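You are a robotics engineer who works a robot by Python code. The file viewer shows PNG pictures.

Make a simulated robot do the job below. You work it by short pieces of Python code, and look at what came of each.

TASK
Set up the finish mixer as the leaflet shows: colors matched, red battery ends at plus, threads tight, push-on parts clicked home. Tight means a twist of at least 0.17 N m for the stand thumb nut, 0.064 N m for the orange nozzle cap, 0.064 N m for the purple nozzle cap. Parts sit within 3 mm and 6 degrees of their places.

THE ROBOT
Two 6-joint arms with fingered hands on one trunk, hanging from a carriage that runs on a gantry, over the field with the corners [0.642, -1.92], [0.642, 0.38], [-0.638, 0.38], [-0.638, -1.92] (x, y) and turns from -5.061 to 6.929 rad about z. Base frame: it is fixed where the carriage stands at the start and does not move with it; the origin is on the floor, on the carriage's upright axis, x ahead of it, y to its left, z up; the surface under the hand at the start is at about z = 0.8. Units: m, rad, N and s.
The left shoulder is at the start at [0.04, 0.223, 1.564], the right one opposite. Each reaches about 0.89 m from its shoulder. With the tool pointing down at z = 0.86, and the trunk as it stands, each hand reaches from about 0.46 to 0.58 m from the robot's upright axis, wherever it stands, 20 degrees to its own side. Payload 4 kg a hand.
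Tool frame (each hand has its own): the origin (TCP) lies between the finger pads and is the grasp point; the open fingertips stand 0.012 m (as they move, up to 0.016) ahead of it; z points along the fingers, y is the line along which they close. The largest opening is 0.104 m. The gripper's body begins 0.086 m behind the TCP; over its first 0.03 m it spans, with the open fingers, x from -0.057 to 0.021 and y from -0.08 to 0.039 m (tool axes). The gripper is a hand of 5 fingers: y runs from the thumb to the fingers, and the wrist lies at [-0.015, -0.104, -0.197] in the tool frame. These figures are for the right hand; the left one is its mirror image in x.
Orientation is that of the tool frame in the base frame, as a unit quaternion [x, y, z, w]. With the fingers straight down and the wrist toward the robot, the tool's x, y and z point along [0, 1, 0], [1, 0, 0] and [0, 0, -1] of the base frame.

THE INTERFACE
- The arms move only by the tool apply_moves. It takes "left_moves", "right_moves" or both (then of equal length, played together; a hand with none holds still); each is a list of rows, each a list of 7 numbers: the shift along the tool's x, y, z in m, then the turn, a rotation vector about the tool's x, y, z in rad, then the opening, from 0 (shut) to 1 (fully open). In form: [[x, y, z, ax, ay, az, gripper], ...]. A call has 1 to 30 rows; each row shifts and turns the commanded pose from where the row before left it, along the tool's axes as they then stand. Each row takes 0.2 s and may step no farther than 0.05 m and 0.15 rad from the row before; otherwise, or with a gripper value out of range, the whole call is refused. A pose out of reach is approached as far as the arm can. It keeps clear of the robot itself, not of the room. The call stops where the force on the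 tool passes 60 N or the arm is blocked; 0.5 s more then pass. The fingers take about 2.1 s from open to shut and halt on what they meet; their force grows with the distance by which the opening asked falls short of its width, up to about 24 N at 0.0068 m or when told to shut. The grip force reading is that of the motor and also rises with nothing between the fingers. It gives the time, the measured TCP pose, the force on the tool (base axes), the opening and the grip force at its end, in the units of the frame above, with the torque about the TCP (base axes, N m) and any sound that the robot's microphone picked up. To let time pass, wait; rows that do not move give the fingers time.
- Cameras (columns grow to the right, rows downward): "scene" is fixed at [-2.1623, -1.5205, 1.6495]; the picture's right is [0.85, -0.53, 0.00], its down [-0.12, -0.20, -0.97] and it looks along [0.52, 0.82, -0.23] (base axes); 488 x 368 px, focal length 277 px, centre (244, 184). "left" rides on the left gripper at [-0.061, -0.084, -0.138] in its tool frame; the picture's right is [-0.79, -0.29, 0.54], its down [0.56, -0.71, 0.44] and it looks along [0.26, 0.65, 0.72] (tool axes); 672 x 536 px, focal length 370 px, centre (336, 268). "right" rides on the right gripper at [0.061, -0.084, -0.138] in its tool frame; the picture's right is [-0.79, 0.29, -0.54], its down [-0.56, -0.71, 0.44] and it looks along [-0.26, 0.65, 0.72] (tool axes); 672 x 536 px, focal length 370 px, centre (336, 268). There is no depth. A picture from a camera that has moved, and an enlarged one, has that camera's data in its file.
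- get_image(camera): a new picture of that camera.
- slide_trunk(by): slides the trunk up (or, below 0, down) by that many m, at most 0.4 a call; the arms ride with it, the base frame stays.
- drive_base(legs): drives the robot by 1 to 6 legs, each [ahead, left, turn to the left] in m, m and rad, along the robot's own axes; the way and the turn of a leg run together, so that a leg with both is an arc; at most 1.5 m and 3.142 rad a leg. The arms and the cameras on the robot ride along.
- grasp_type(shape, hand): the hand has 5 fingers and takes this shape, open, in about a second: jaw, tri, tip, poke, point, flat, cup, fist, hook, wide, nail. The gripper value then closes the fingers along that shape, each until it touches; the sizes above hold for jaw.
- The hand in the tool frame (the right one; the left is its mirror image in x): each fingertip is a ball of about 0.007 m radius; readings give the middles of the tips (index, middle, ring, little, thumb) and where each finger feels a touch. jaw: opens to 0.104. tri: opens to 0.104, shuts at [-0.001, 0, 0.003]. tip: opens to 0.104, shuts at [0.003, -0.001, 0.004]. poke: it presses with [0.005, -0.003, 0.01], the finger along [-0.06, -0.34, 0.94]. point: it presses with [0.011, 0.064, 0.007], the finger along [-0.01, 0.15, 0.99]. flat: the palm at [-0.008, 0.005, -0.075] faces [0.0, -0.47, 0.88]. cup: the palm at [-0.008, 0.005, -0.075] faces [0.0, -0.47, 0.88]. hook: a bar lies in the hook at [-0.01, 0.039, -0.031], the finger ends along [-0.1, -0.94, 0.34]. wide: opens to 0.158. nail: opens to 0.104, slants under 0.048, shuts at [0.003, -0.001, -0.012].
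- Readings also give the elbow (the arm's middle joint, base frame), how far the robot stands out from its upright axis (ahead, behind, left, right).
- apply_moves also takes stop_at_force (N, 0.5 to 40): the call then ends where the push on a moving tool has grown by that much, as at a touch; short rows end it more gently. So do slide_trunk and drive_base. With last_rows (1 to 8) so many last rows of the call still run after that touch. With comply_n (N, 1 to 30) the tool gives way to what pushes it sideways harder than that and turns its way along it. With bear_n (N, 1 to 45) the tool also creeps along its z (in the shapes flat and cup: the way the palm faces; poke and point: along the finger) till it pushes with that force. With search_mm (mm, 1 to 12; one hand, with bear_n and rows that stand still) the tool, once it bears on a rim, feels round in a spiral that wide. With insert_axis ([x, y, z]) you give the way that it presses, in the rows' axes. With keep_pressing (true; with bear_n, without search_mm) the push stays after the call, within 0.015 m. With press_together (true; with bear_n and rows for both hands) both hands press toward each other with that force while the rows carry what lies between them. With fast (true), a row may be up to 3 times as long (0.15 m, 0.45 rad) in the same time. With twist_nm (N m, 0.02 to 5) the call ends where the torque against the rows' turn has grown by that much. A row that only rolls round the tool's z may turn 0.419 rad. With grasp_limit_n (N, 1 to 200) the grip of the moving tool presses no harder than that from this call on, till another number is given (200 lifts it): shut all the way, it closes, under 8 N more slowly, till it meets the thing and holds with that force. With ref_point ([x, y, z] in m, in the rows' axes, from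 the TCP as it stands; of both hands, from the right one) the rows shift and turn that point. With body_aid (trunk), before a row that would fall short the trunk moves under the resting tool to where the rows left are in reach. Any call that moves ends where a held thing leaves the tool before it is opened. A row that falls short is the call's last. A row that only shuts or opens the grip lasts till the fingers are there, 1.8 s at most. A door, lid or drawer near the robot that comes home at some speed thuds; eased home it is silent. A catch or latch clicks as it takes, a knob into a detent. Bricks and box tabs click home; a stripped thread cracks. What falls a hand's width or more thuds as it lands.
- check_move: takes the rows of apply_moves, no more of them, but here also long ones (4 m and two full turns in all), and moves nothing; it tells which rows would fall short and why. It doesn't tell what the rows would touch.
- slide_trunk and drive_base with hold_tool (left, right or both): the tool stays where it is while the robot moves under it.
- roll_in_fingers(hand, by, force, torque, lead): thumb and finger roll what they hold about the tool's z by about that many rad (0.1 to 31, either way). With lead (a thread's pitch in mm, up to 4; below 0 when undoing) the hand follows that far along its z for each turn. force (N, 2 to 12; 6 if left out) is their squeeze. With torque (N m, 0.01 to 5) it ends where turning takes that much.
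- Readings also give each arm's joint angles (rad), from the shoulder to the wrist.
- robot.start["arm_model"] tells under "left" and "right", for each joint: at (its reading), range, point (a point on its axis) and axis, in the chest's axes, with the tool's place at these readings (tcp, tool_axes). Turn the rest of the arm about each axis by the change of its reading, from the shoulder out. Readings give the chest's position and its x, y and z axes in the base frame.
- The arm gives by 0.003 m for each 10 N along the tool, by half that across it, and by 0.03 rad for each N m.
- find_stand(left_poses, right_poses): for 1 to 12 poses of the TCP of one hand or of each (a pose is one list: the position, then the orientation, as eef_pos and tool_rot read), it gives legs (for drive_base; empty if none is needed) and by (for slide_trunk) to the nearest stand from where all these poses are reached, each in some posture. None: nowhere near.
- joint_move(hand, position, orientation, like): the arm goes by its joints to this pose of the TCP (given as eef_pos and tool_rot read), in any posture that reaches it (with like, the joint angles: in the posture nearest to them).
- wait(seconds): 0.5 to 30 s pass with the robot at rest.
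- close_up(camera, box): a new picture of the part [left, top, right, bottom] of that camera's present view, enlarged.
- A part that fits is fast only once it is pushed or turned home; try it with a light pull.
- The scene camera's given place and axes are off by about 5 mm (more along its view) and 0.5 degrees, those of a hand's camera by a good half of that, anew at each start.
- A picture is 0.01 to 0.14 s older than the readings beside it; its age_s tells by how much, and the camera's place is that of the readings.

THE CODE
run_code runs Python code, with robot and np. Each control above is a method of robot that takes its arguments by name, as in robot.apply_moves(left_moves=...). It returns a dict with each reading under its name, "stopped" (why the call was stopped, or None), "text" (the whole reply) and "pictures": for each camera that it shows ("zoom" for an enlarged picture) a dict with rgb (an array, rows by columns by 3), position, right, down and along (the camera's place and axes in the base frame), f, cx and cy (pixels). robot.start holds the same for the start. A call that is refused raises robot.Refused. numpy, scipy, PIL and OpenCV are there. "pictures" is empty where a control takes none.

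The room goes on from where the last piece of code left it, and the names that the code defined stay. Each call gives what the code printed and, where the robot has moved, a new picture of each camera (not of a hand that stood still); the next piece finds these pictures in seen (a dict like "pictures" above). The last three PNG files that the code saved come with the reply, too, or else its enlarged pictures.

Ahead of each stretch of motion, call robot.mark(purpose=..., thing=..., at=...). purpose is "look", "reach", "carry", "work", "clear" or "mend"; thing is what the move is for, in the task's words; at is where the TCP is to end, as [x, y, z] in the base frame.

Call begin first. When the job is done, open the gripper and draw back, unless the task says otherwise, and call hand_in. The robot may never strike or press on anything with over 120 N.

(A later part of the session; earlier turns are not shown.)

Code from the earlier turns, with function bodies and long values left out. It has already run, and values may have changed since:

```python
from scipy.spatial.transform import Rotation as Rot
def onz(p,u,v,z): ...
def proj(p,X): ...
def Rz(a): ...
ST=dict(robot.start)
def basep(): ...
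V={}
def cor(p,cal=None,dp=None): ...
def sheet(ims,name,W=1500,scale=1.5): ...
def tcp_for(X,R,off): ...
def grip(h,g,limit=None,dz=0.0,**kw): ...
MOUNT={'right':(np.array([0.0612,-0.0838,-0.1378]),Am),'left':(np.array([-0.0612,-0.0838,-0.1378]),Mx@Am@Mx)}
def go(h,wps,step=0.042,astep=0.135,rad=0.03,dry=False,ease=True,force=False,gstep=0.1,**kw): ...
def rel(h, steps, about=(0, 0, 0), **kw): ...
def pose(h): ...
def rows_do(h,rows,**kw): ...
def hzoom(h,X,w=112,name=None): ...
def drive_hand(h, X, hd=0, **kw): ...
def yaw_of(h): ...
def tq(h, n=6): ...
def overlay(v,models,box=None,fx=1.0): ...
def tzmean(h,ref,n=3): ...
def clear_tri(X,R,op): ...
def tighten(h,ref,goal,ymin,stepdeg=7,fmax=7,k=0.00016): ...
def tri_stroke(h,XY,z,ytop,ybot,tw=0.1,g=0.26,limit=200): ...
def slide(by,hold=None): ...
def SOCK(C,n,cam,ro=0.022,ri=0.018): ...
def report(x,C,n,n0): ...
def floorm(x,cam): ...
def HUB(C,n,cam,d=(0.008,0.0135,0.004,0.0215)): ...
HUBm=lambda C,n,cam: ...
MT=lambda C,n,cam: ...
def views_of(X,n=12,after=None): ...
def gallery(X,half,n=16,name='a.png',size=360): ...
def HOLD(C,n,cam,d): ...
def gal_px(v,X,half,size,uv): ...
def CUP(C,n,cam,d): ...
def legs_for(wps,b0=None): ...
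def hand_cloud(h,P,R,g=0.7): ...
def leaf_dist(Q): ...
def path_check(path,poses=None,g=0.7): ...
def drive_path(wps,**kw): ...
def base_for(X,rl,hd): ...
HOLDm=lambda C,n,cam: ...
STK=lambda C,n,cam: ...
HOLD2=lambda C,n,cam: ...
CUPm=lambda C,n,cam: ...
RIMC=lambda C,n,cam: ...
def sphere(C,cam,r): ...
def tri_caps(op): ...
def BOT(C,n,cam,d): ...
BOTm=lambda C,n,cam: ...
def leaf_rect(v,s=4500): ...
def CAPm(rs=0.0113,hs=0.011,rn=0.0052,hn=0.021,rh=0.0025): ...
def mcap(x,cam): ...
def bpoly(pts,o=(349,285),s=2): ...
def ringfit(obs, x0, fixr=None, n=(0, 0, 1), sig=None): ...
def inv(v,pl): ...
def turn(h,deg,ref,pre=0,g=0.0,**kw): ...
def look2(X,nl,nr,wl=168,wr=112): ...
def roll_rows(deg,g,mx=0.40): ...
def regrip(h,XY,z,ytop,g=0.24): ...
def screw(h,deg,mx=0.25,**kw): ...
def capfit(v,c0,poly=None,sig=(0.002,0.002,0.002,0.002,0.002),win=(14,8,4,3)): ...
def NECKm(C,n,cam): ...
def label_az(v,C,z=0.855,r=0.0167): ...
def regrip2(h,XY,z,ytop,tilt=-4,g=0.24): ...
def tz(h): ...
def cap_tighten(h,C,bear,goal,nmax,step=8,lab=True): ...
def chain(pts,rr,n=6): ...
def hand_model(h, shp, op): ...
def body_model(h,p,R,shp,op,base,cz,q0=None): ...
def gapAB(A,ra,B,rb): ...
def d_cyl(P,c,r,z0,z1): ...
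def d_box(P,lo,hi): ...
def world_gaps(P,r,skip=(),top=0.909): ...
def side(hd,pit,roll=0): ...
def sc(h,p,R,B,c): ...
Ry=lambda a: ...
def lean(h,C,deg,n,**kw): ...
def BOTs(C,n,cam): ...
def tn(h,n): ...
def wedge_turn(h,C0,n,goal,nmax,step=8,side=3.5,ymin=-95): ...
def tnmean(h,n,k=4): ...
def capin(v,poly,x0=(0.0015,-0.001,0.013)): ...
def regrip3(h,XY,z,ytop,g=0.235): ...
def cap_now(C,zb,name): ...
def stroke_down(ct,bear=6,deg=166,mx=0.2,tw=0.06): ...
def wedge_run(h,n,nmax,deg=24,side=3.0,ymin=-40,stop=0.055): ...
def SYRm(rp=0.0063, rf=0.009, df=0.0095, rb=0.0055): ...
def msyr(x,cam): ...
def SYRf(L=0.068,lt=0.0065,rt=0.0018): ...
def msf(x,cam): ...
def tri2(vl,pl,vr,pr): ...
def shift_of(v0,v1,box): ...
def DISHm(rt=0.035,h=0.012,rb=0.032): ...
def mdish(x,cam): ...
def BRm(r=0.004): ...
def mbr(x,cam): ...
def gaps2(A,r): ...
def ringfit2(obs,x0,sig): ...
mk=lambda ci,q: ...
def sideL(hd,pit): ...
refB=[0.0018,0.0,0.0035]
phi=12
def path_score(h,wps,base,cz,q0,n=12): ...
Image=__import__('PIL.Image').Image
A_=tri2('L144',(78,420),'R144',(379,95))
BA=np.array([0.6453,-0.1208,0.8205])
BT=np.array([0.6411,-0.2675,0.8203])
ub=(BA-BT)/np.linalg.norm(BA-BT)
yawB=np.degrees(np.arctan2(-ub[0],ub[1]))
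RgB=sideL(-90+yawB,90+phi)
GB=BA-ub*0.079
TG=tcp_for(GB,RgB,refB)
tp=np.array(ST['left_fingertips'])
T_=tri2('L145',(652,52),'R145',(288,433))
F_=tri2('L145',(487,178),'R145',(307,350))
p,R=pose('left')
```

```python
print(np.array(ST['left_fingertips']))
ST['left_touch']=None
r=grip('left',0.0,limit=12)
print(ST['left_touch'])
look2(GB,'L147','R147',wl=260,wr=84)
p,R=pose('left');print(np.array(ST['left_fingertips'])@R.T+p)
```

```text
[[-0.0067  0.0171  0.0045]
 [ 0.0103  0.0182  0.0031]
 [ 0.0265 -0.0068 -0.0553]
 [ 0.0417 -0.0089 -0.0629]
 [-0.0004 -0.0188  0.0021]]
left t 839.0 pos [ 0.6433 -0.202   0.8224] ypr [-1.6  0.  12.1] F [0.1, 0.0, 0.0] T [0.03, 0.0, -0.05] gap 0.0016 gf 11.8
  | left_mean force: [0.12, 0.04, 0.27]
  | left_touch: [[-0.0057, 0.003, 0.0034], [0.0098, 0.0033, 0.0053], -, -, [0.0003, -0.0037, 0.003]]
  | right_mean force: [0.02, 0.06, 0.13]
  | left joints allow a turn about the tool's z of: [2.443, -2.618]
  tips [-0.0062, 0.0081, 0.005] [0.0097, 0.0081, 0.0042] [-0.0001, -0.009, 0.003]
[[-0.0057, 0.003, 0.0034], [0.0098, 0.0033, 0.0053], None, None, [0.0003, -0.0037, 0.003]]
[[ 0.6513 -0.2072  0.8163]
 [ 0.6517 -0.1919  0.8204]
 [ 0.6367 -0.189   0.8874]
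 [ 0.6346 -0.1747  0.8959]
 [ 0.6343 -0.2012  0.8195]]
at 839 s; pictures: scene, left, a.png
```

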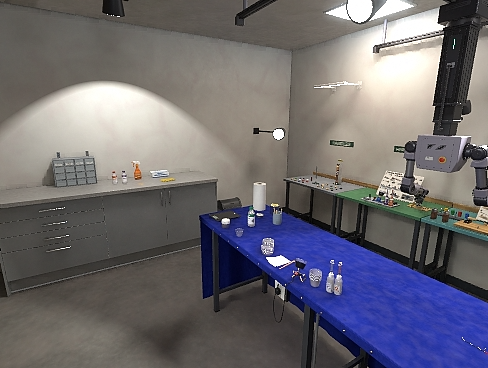

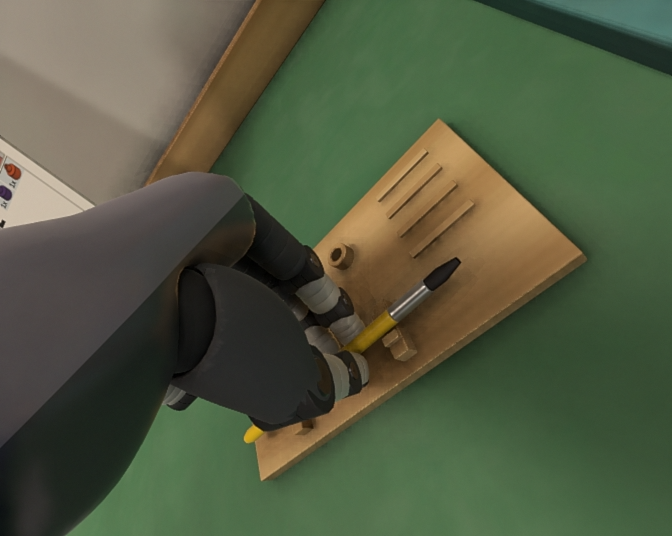

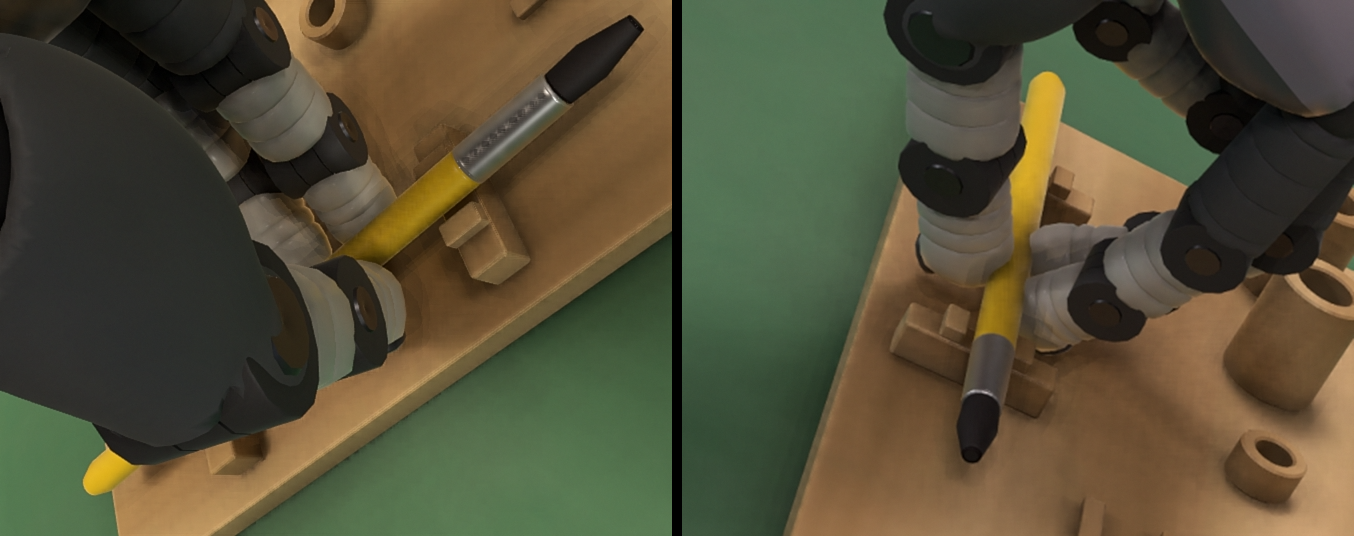

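```python
p,R=pose('left')
robot.mark(purpose='carry',thing='brush',at=[0.5452,0.2465,0.893])
ST['left_touch']=None
rows=[[*map(float,R.T@np.array([0,0,d])),0,0,0,0.0] for d in(0.005,0.010,0.02,0.03,0.035,0.03,0.017,0.008)]
r=rows_do('left',rows)
p,R=pose('left');X=p+R@np.array(refB)
look2(X,'L148','R148',wl=280,wr=112)
print(X)
```

```text
left t 841.1 pos [ 0.643  -0.2022  0.9777] ypr [-1.6 -0.  12.1] F [-0.6, 0.2, 0.7] T [0.0, -0.01, 0.0] gap 0.0017 gf 12.5
  | left_touch: [[-0.0059, 0.0026, 0.003], [0.0088, 0.0025, 0.0061], -, -, [-0.0005, -0.0053, 0.0025]]
  | left joints allow a turn about the tool's z of: [1.571, -0.698]
[ 0.643  -0.1997  0.9746]
at 841 s; pictures: scene, left, a.png
```

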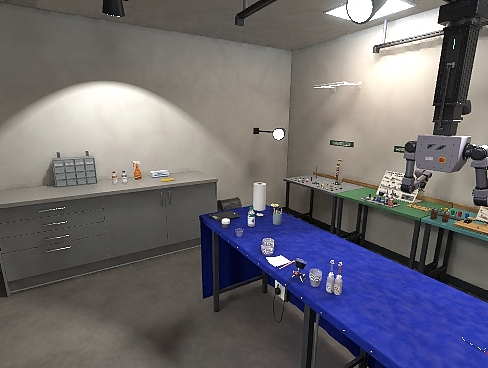

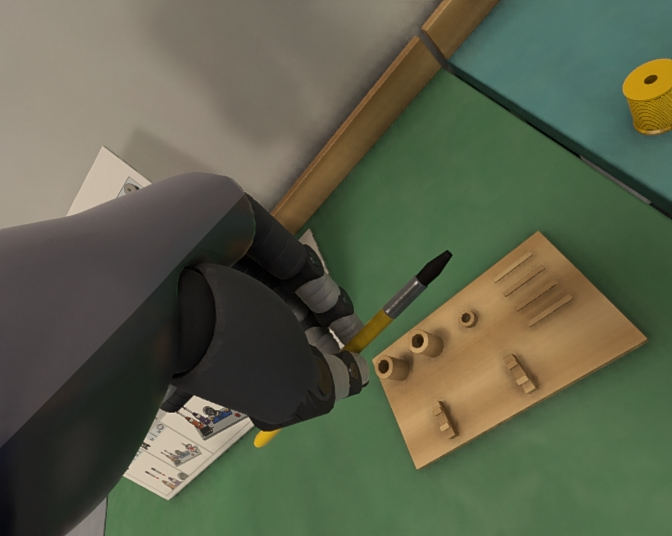

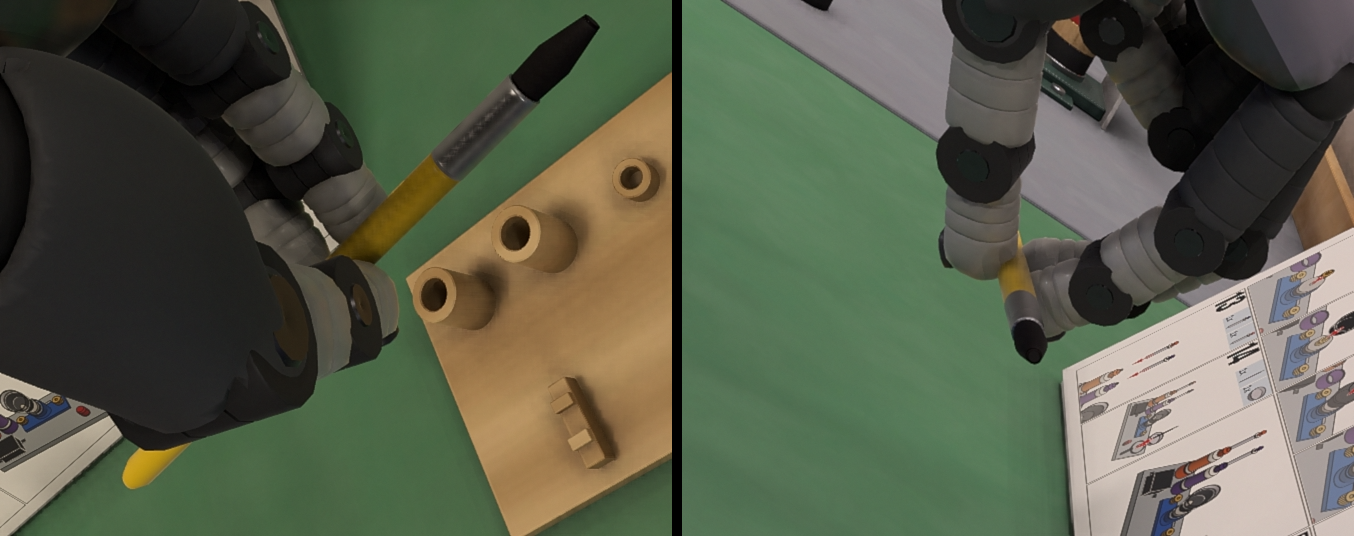

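```python
p,R=pose('left')
T_,e=tri2('L148',(592,21),'R148',(352,355));print(T_,e,R.T@(T_-p))
from scipy.optimize import least_squares
def fit_brush(obs,x0,p,R,pinch=(0.0,-0.0005,0.003),wp=1.0):
    # x: centre at tool x=0 (y,z), two slopes, s of the handle's end; obs: (view,px,distance from handle end)
    def pt(x,s):
        u=np.array([1,x[2],x[3]]);u/=np.linalg.norm(u);return np.array([0,x[0],x[1]])+u*(x[4]-s),u
    def f(x):
        o=[]
        for v,px,s in obs:
            c=cor(V[v]);P=p+R@pt(x,s)[0];o+=list((proj(c,P)-px)*np.linalg.norm(P-c['position'])/c['f']*1e3)
        return np.r_[o,wp*(x[0]-pinch[1])*500,wp*(x[1]-pinch[2])*300]
    r=least_squares(f,np.array(x0,float),x_scale=[1e-3,1e-3,0.01,0.01,1e-3]);E,u=pt(r.x,0)
    print('res',r.fun.round(2),'\nx',r.x.round(4),'end',E.round(4),'u',u.round(4),np.degrees(np.arcsin(u[1:])).round(1));return E,u
LB=0.1468
EB,uB=fit_brush([('L148',(592,21),LB),('R148',(352,355),LB),('L148',(446,166),0.111),('L148',(133,479),0.0005)],[0,0.003,0,0.2,0.08],p,R)
```

```text
[ 0.6433 -0.2669  0.9792] [0.00034688589141890983, 0.00034688589141929603] [-0.063   0.0021 -0.015 ]
res [ 0.11  0.26  0.49 -0.04  0.24  0.13 -0.07 -0.09 -0.29  0.13] 
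x [-0.0011  0.0034 -0.0519  0.2936  0.0812] end [ 0.0778 -0.0051  0.0263] u [ 0.9583 -0.0497  0.2814] [-2.9 16.3]
at 841 s; pictures: none, as the robot has not moved
```

```python
BH3=np.array([0.5452,0.2465,0.8496])
def upright(hd,u):
    R0=sideL(hd,np.degrees(np.arcsin(u[2])));d=R0@u;ax=np.cross(d,[0,0,-1.0]);return Rot.from_rotvec(ax/np.linalg.norm(ax)*np.arcsin(np.linalg.norm(ax))).as_matrix()@R0
b,cz=basep();pR,RR=pose('right');camR=Rz(-b[2])@(pR+RR@MOUNT['right'][0]-[b[0],b[1],0]);print(camR)
pL,RL=pose('left');pLr=Rz(-b[2])@(pL-[b[0],b[1],0]);RLr=Rz(-b[2])@RL
for hB in(10,14,18,22):
    Rd=upright(-70+hB,uB);Td=BH3+[0,0,0.012]-Rd@EB
    B=Td-Rz(np.radians(hB))@pLr;base=(B[0],B[1],np.radians(hB))
    cam=np.array([B[0],B[1],0])+Rz(base[2])@camR
    t=np.linspace(0,1,200)[:,None];Ls=cam*(1-t)+BH3*t
    los=d_box(Ls,(0.48,0.07,0.86),(0.555,0.132,0.937)).min()
    p0=np.array([B[0],B[1],0])+Rz(base[2])@pLr;R0=Rz(base[2])@RLr
    Tf=Td-[0,0,0.048]
    s=path_score('left',[(p0,R0),(Td,Rd),(Tf,Rd)],base,cz,np.array(ST['left_joint angles']))
    A,r,s2,q=body_model('left',Tf,Rd,'tri',0.012,base,cz,s[3]);g=gaps2(A,r)
    g['dish']=float((d_cyl(A,(0.468,0.226),0.037,0.8,0.828)-r).min());g['plate']=float((A[:,2]-r).min()-0.8138)
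    print(hB,np.round(base,3),'cam',cam.round(3),'los',round(los,4),s,{k:round(v,3) for k,v in g.items() if v<0.05},Td)
```

```text
[ 0.3655 -0.2243  1.1202]
10 [ 0.143 -0.14   0.175] cam [ 0.542 -0.297  1.12 ] los -0.0107 (np.float64(0.0), np.float64(0.52), np.float64(0.051), array([-0.06,  0.54,  0.  ,  1.18,  2.29, -0.75, -0.58]), array([0.   , 0.572, 0.067])) {'holder': 0.031, 'plate': 0.043} [0.5445 0.2499 0.9438]
14 [ 0.171 -0.167  0.244] cam [ 0.58  -0.296  1.12 ] los -0.0023 (np.float64(0.0), np.float64(0.52), np.float64(0.051), array([-0.06,  0.54,  0.  ,  1.18,  2.29, -0.75, -0.58]), array([0.   , 0.572, 0.067])) {'holder': 0.031, 'plate': 0.043} [0.5442 0.2498 0.9438]
18 [ 0.201 -0.192  0.314] cam [ 0.618 -0.292  1.12 ] los 0.0056 (np.float64(0.0), np.float64(0.52), np.float64(0.051), array([-0.06,  0.54,  0.  ,  1.18,  2.29, -0.75, -0.58]), array([0.   , 0.572, 0.067])) {'holder': 0.031, 'plate': 0.043} [0.544  0.2497 0.9438]
22 [ 0.232 -0.215  0.384] cam [ 0.655 -0.286  1.12 ] los 0.0136 (np.float64(0.0), np.float64(0.52), np.float64(0.051), array([-0.06,  0.54,  0.  ,  1.18,  2.29, -0.75, -0.58]), array([0.   , 0.572, 0.067])) {'holder': 0.031, 'dish': 0.048, 'plate': 0.043} [0.5438 0.2496 0.9438]
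at 841 s; pictures: none, as the robot has not moved
```

```python
hB=20
Rd=upright(-70+hB,uB);Td=BH3+[0,0,0.012]-Rd@EB
robot.mark(purpose='carry',thing='brush',at=[float(x) for x in Td-[0,0,0.047]])
ST['left_touch']=None
r=drive_hand('left',Td,hd=hB)
print(ST['left_touch'],ST['left_finger_gap'],ST['left_grip_force'])
p,R=pose('left');X=p+R@np.array(refB)
hzoom('left',X,280,'L149');hzoom('right',BH3,84,'R149')
print(proj(cor(V['R149']),BH3),proj(cor(V['L149']),p+R@EB))
sheet([V['L149']['rgb'],V['R149']['rgb']],'a.png',scale=1)
```

```text
base [ 0.2152 -0.2051  0.349 ] 1.4269 None L [0.5424 0.2476 0.9768] R [ 0.696  -0.1576  1.0302]
[[-0.0065, 0.0029, 0.0029], [0.0084, 0.002, 0.0051], None, None, [-0.0007, -0.0039, 0.0031]] 0.0024 12.1
[335.7934 269.8138] [131.6334 479.7394]
at 844 s; pictures: scene, right, left, a.png
```

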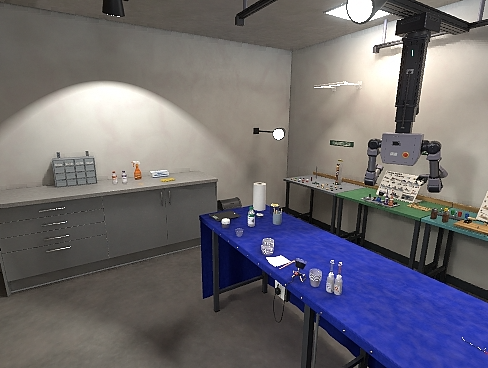

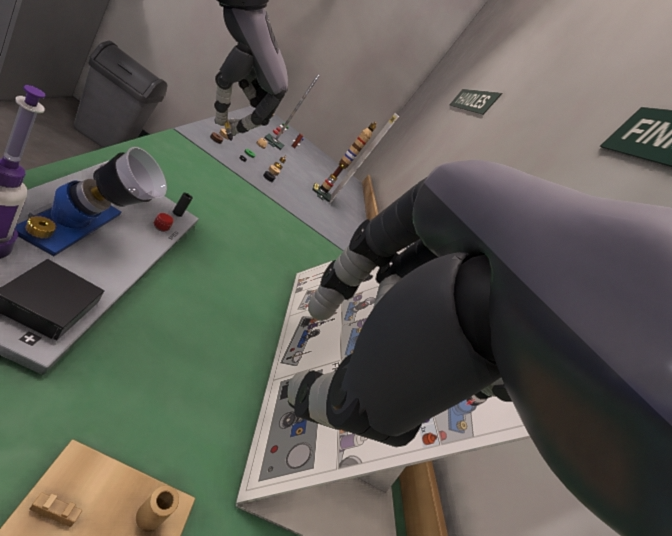

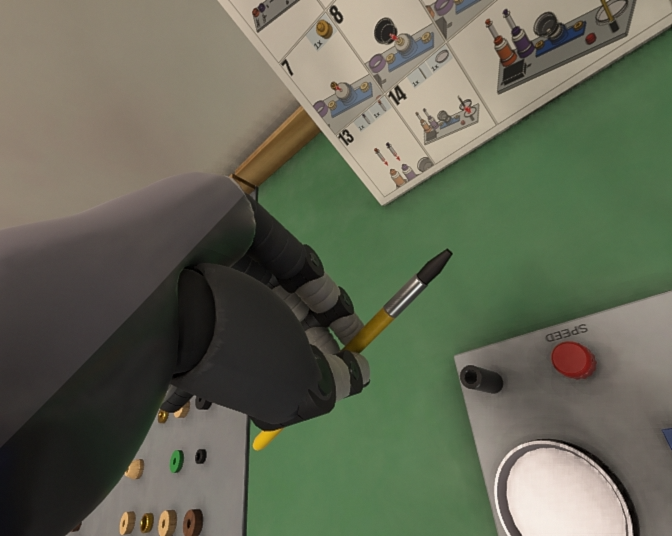

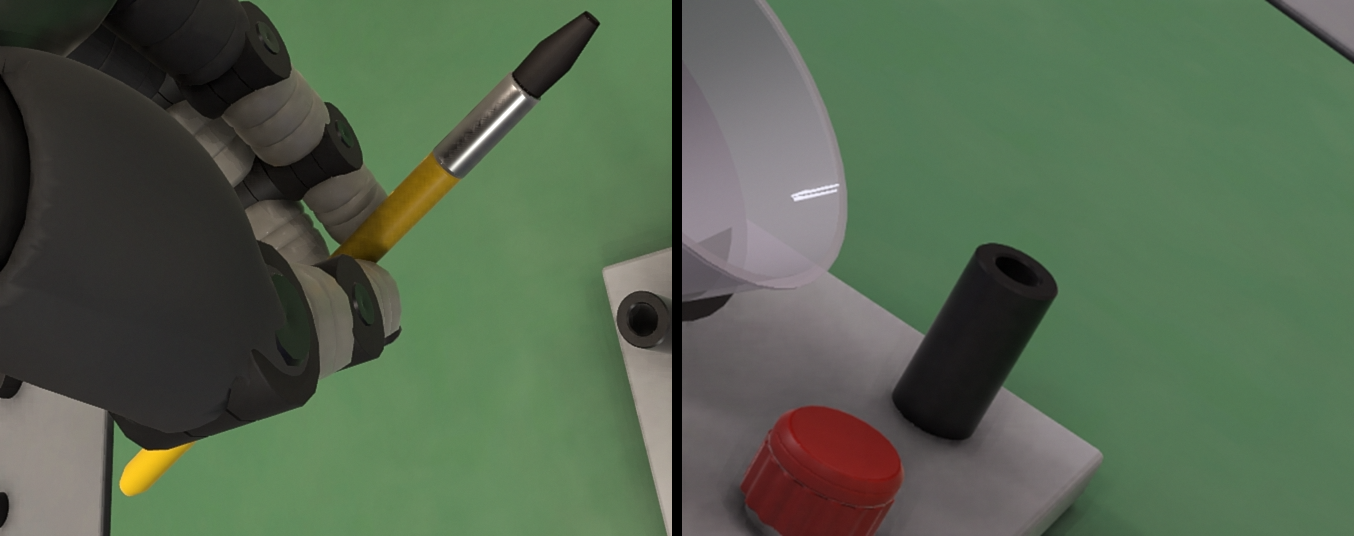

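```python
Td=BH3+[0,0,0.016]-Rd@EB
go('left',[(Td,Rd,0.0)],astep=0.09,dry=True)
ST['left_touch']=None
r=go('left',[(Td,Rd,0.0)],astep=0.09)
p,R=pose('left');X=p+R@np.array(refB)
hzoom('left',X,280,'L150');hzoom('right',BH3+[0,0,0.07],130,'R150')
sheet([V['L150']['rgb'],V['R150']['rgb']],'a.png',scale=1)
for v in('L150','R150'): print(proj(cor(V[v]),np.array([p+R@EB,p+R@(EB-uB*0.111),p+R@(EB-uB*LB),BH3])).round(1).tolist())
```

```text
rows 19 ik err 0.0000 margin 0.43 sv 0.049 [-0.17  0.63  0.    1.45  2.24 -0.6  -0.39] None
left t 848.1 pos [0.544  0.2494 0.9478] ypr [ 40.   -2.8 -73.5] F [0.2, -0.3, -1.1] T [0.0, 0.01, 0.02] gap 0.0 gf 11.6
  | left_touch: [[-0.0056, 0.0035, 0.003], [0.009, 0.0021, 0.0062], -, -, [0.0001, -0.004, 0.0036]]
  | left joints allow a turn about the tool's z of: [0.873, 0.0]
[[131.6, 479.7], [447.3, 166.7], [592.7, 22.6], [97.0, 513.2]]
[[242.8, 419.9], [437.8, 94.5], [507.8, -22.4], [217.3, 462.4]]
at 848 s; pictures: scene, left, a.png
```

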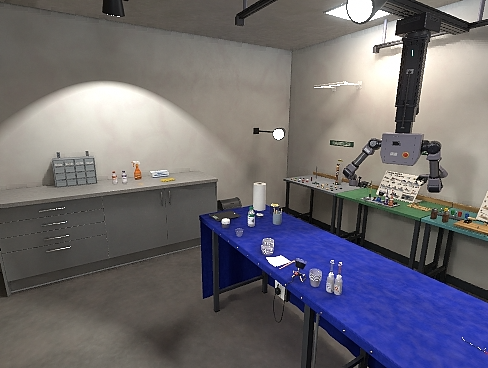

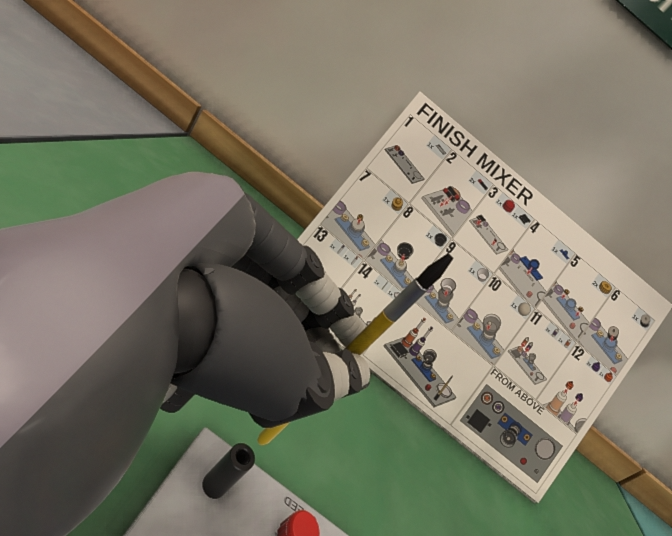

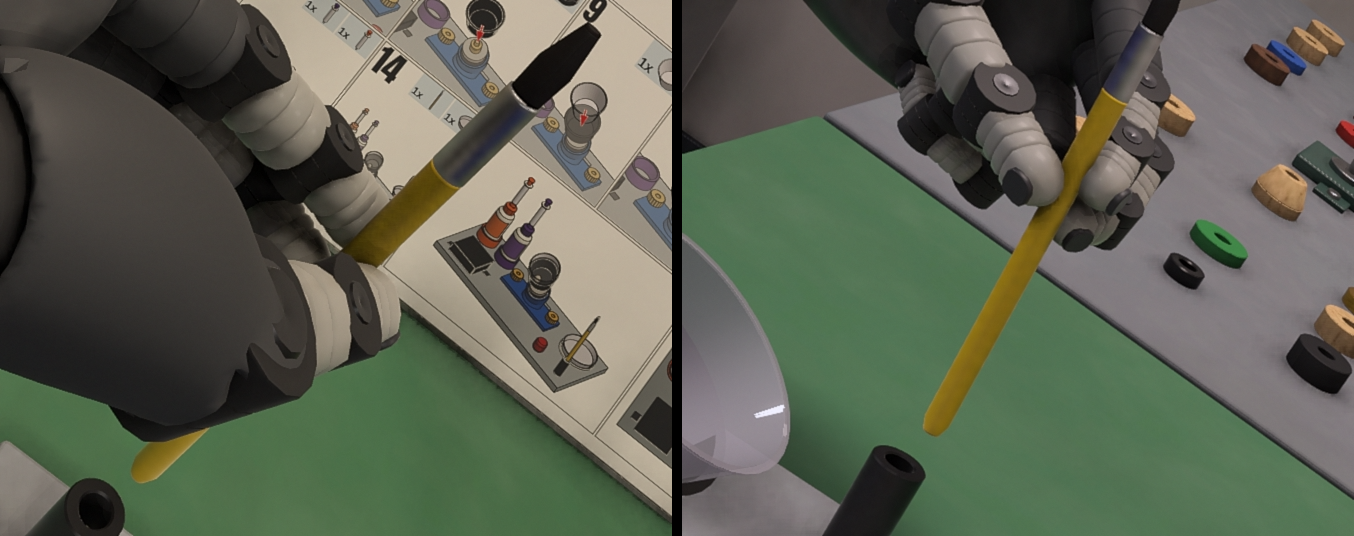

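```python
hzoom('left',BH3+[0,0,0.008],84,'L151');hzoom('right',BH3+[0,0,0.008],56,'R151')
hzoom('left',p+R@(EB-uB*0.128),112,'L152');hzoom('right',p+R@(EB-uB*0.128),56,'R152')
def gam(I,g=0.7): return (255*(I/255.0)**g).astype(np.uint8)
I=np.vstack([np.hstack([gam(V['L151']['rgb']),gam(V['R151']['rgb'])]),np.hstack([gam(V['L152']['rgb']),gam(V['R152']['rgb'])])])
Image.fromarray(I).save('a.png')
for v in('L151','R151'): print(proj(cor(V[v]),np.array([p+R@EB,BH3])).round(1).tolist())
```

```text
[[398.8, 213.7], [283.5, 325.2]]
[[370.8, 220.2], [311.9, 318.4]]
at 848 s; pictures: a.png
```

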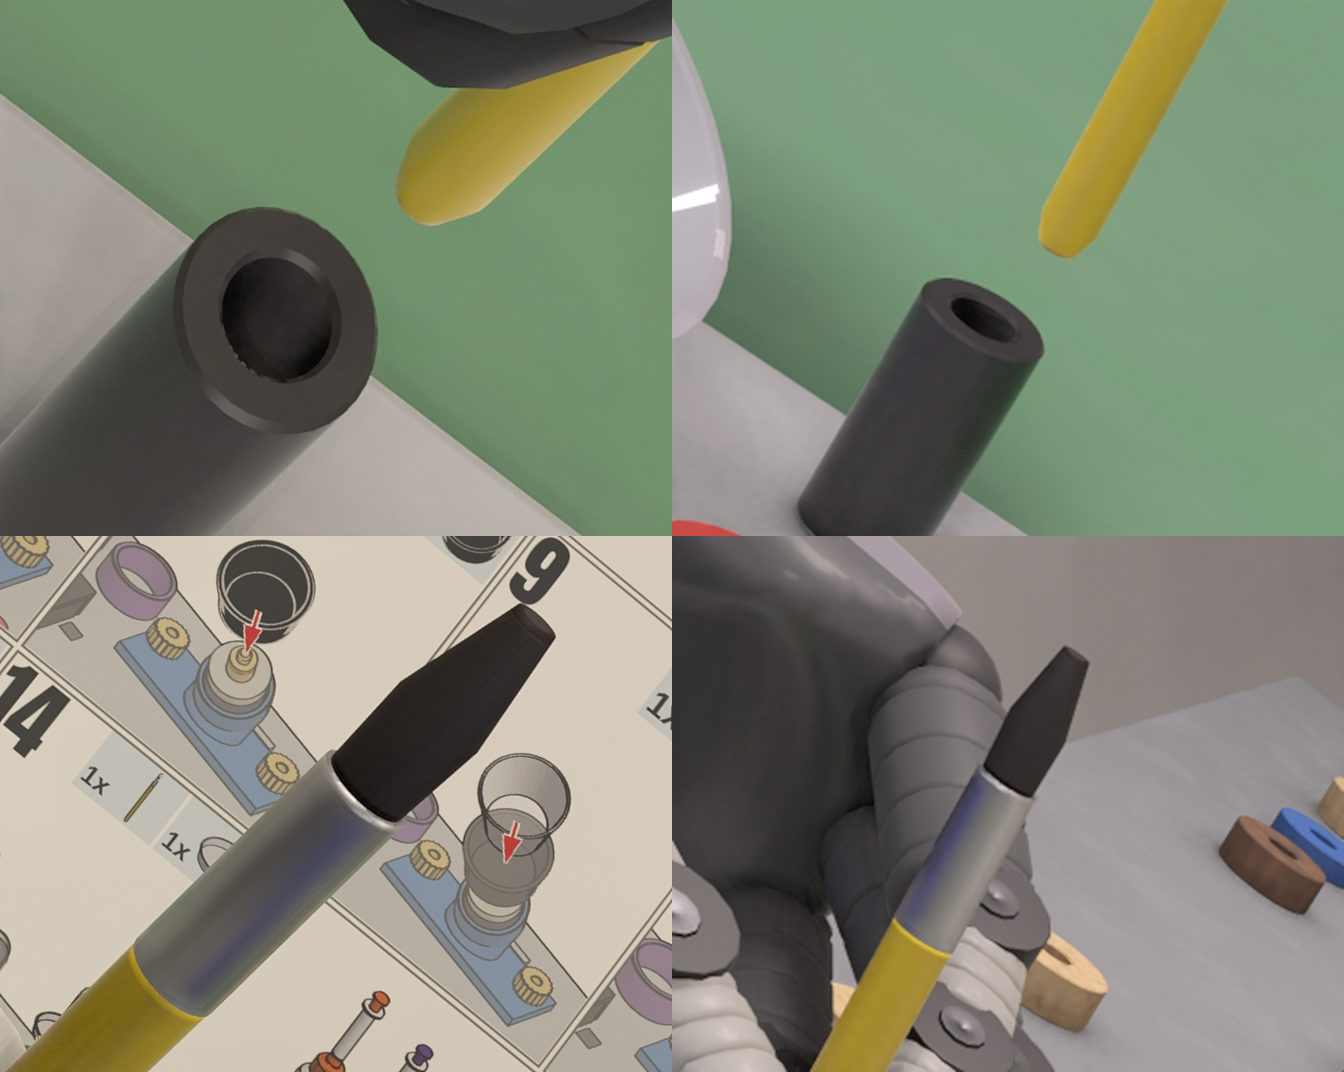

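```python
H_,e1=tri2('L151',(281,317),'R151',(312,319));E_,e2=tri2('L151',(428,192),'R151',(384,247));T_,e3=tri2('L152',(536,85),'R152',(404,117))
print(H_,E_,T_,e1,e2,e3);d=(T_-E_);print('offset mm',(E_-H_)*1e3,'len',np.linalg.norm(d),'tilt',np.degrees(d[:2]/d[2]))
print('tool',R.T@(E_-p),R.T@(-d/np.linalg.norm(d)))
```

```text
[0.5454 0.2469 0.8495] [0.5486 0.2449 0.8644] [0.5433 0.2458 1.012 ] [0.00022919747723944587, 0.0002291974772395038] [0.0002899249384589763, 0.00028992493845922873] [6.617287588738427e-05, 6.617287588716792e-05]
offset mm [ 3.2454 -1.9369 14.9061] len 0.14772114657098898 tilt [-2.0764  0.3403]
tool [ 0.0781 -0.0035  0.0297] [ 0.9504 -0.0257  0.3101]
at 848 s; pictures: none, as the robot has not moved
```

```python
p,R=pose('left');EB=R.T@(E_-p);uB=R.T@(-d/np.linalg.norm(d))
ST['left_touch']=None
sh=H_+[0,0,0.0035]-E_
r=rel('left',[(sh*[0.8,0.8,0.5],[0.27,1.65,0],0.0),(sh,[0.34,2.08,0],0.0)],about=EB,step=0.005,rad=0.002)
p,R=pose('left')
def look4(n):
    p,R=pose('left')
    hzoom('left',BH3+[0,0,0.004],84,'L%d'%n);hzoom('right',BH3+[0,0,0.004],56,'R%d'%n)
    hzoom('left',p+R@(EB-uB*0.128),112,'L%d'%(n+1));hzoom('right',p+R@(EB-uB*0.128),56,'R%d'%(n+1))
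    I=np.vstack([np.hstack([gam(V['L%d'%n]['rgb']),gam(V['R%d'%n]['rgb'])]),np.hstack([gam(V['L%d'%(n+1)]['rgb']),gam(V['R%d'%(n+1)]['rgb'])])])
    Image.fromarray(I).save('a.png')
    for v in('L%d'%n,'R%d'%n): print(v,proj(cor(V[v]),np.array([p+R@EB,H_])).round(1).tolist())
    for v in('L%d'%(n+1),'R%d'%(n+1)): print(v,proj(cor(V[v]),p+R@(EB-uB*0.1477)).round(1).tolist())
look4(153)
```

```text
left t 849.2 pos [0.544  0.2505 0.9366] ypr [ 39.9  -1.7 -72. ] F [0.4, 0.4, -1.0] T [-0.02, 0.02, 0.0] gap 0.0 gf 11.7
  | left_touch: [[-0.0059, 0.0023, 0.0037], [0.0085, 0.002, 0.0056], -, -, [-0.0001, -0.0045, 0.0035]]
  | left joints allow a turn about the tool's z of: [0.873, 0.0]
L153 [[338.8, 260.5], [308.7, 289.4]]
R153 [[342.2, 276.0], [325.9, 295.2]]
L154 [547.3, 62.2]
R154 [429.1, 119.2]
at 849 s; pictures: scene, left, a.png
```

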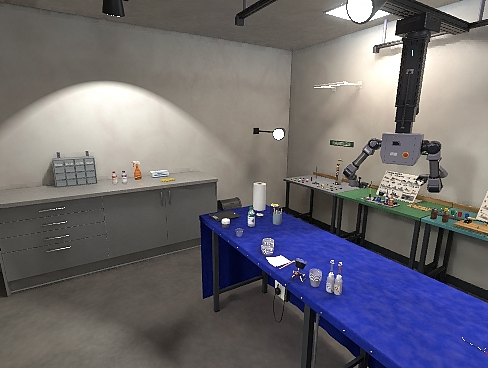

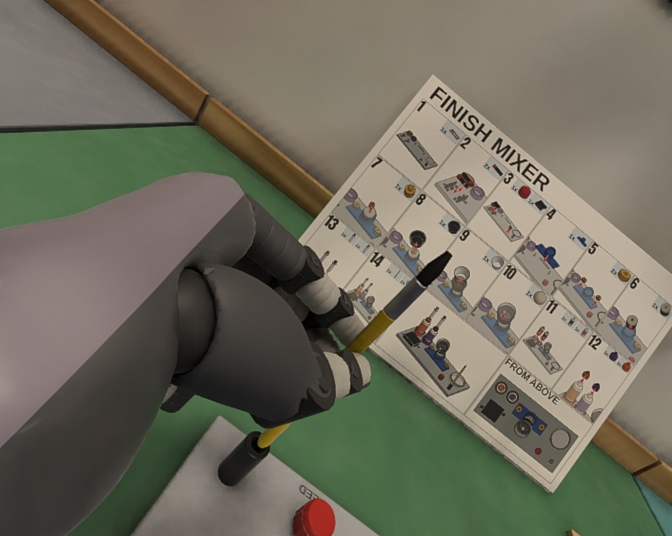

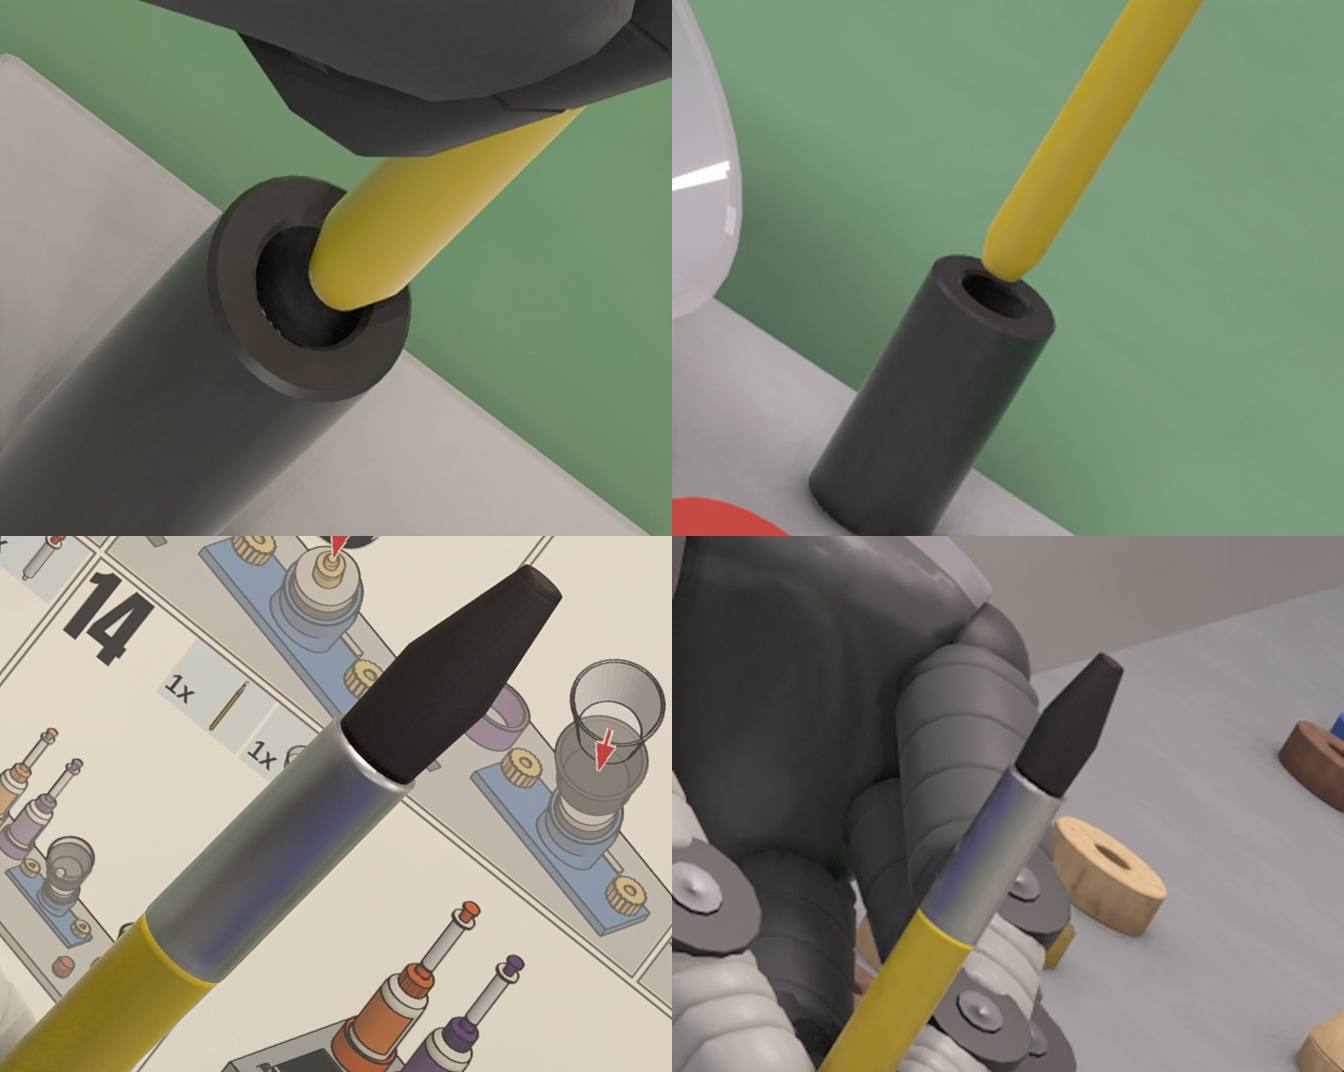

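```python
H_,e1=tri2('L153',(314,285),'R153',(323,295));E_,e2=tri2('L153',(341,277),'R153',(327,270));T_,e3=tri2('L154',(543,46),'R154',(439,124))
print(H_,E_,T_,e1,e2,e3);d=(T_-E_);print('offset mm',(E_-H_)*1e3,'len',np.linalg.norm(d),'tilt',np.degrees(d[:2]/d[2]))
print('tool',R.T@(E_-p),R.T@(-d/np.linalg.norm(d)))
```

```text
[0.5454 0.2466 0.8497] [0.5445 0.2459 0.8532] [0.5463 0.247  1.001 ] [0.00033453632384573313, 0.0003345363238457998] [0.0003605170450530739, 0.0003605170450533104] [0.00011754970465963274, 0.00011754970465936707]
offset mm [-0.9459 -0.7037  3.5829] len 0.147819992989269 tilt [0.7241 0.4412]
tool [ 0.078  -0.0051  0.0294] [ 0.9509 -0.0447  0.3062]
at 849 s; pictures: none, as the robot has not moved
```

```python
p,R=pose('left');EB=R.T@(E_-p);uB=R.T@(-d/np.linalg.norm(d));p_ins0=p.copy()
robot.mark(purpose='work',thing='brush into its holder',at=[float(x) for x in p+[0.0002,0.0002,-0.038]])
ST['left_touch']=None
tl=[0.35,-0.55,0]
r=rel('left',[([0.0009,0.0007,-0.003],tl,0.0),([0.0009,0.0007,-0.042],tl,0.0)],about=EB,step=0.003,rad=0.001,ease=False,stop_at_force=2.2)
p,R=pose('left');print('went',(p-p_ins0)*1e3,'end z',(p+R@EB))
look4(155)
```

```text
left t 852.7 pos [0.5449 0.2517 0.8962] ypr [ 39.9  -2.3 -72. ] F [-0.8, 0.2, 1.1] T [0.01, 0.02, 0.02] gap 0.0008 gf 12.0
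  STOPPED: stopped in row 14 (left hand): the force on the tool changed by as much as was asked; the commanded pose now lies on the row's line, as far along as the tool got
  | left_touch: [[-0.0063, 0.0028, 0.0031], [0.0087, 0.0016, 0.0059], -, -, [0.0008, -0.0039, 0.0037]]
  | left joints allow a turn about the tool's z of: [0.524, -0.175]
  | stopped in row 14 (left hand): the force on the tool changed by as much as was asked; the commanded pose now lies on the row's line, as far along as the tool got
went [  0.9626   1.2058 -40.4424] end z [0.546  0.2477 0.8128]
L155 [[11.6, 562.7], [300.8, 298.5]]
R155 [[201.9, 515.3], [325.9, 294.9]]
L156 [540.8, 61.0]
R156 [421.1, 127.0]
at 853 s; pictures: scene, left, a.png
```

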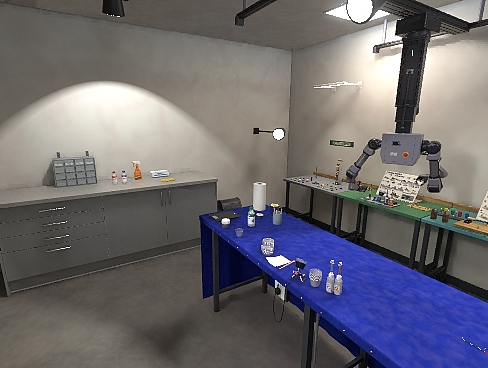

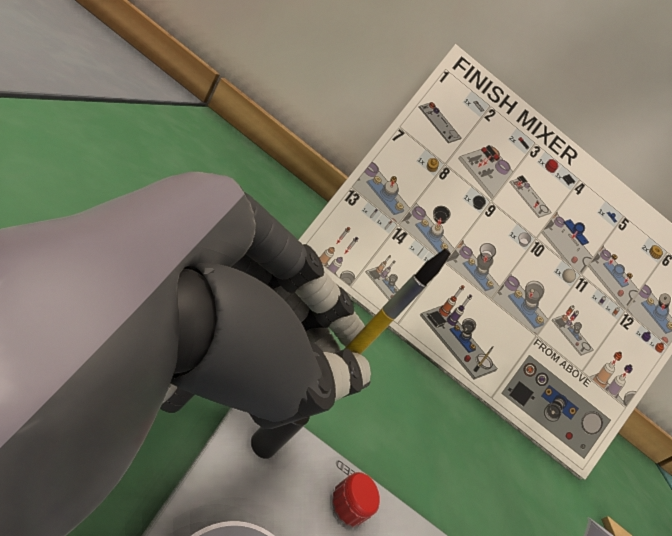

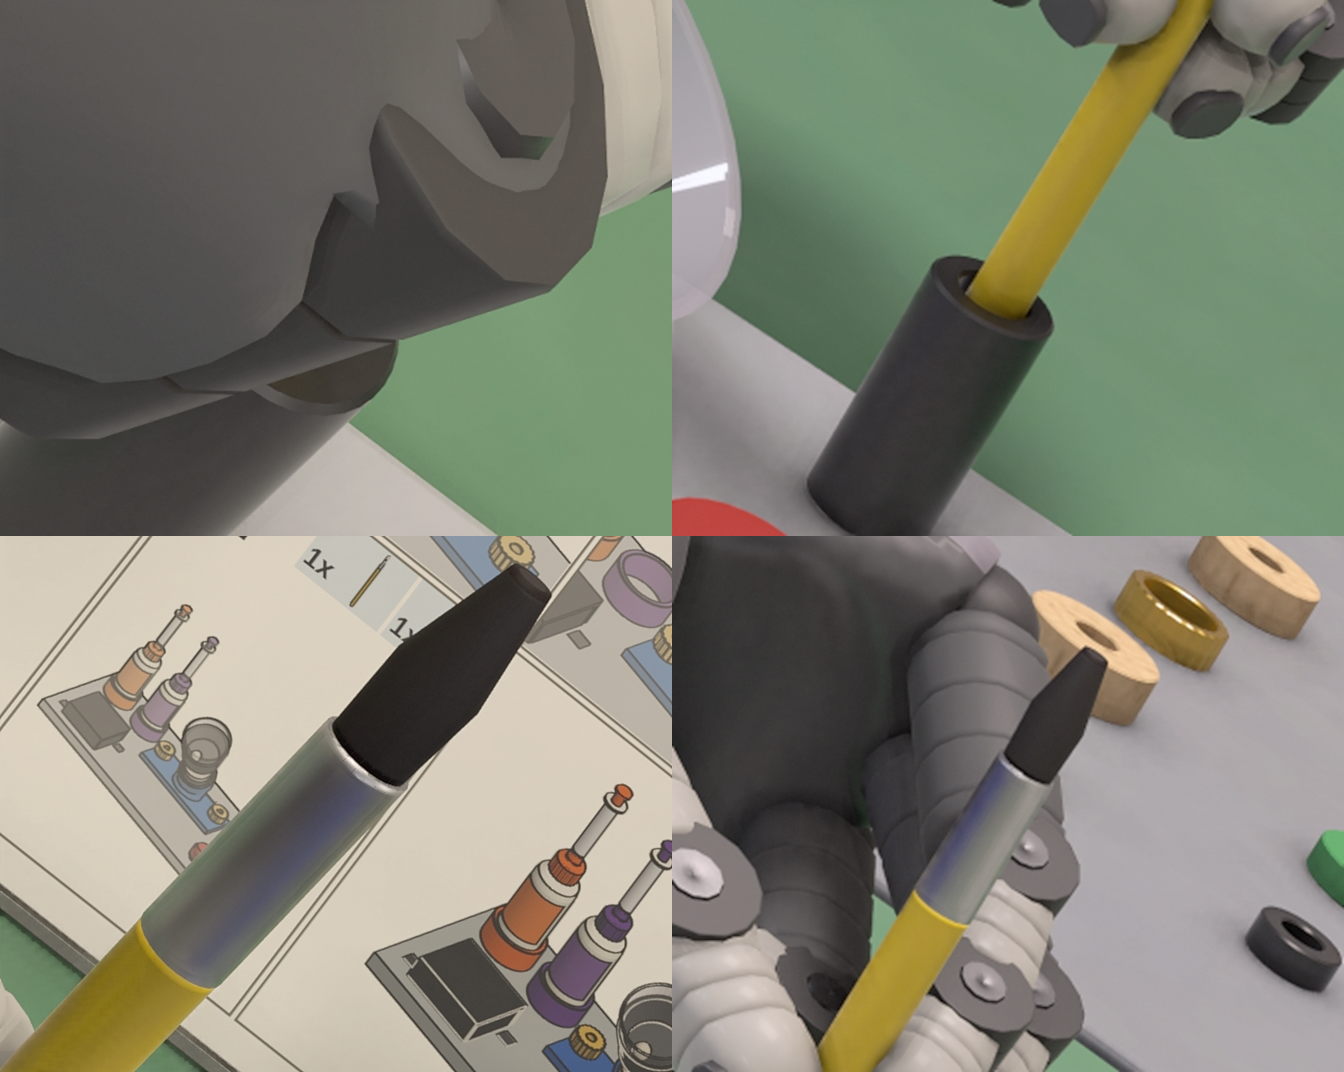

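```python
T_,e3=tri2('L156',(531,46),'R156',(423,117));print('tip',T_,'-> end z',T_[2]-0.1477)
p,R=pose('left');b,cz=basep()
back=-R[:,2]*0.07
Pb=p+back+[0,0,0.05]
robot.mark(purpose='clear',thing='brush',at=[float(x) for x in Pb])
ST['left_touch']=None
r=rows_do('left',[[0,0,0,0,0,0,0.12],[0,0,0,0,0,0,0.28]])
print(ST['left_touch'],np.array(ST['left_fingertips']))
hzoom('right',BH3+[0,0,0.045],130,'R157');hzoom('left',p+R@np.array(refB),280,'L157')
sheet([V['L157']['rgb'],V['R157']['rgb']],'a.png',scale=1)
```

```text
tip [0.5462 0.2491 0.9611] -> end z 0.8133808075123803
left t 854.5 pos [0.5449 0.2516 0.896 ] ypr [ 39.9  -2.3 -72. ] F [0.0, -0.2, -0.9] T [-0.02, 0.02, 0.01] gap 0.0281 gf 0.1
  | left_mean force: [0.03, 0.09, 0.65]
  | right_mean force: [0.16, 0.02, -0.06]
  | left joints allow a turn about the tool's z of: [0.524, -0.175]
None [[-0.0064  0.022   0.0043]
 [ 0.0102  0.0206  0.0039]
 [ 0.0256 -0.0074 -0.0563]
 [ 0.0421 -0.0101 -0.0627]
 [ 0.0005 -0.0229  0.0026]]
at 855 s; pictures: scene, left, a.png
```

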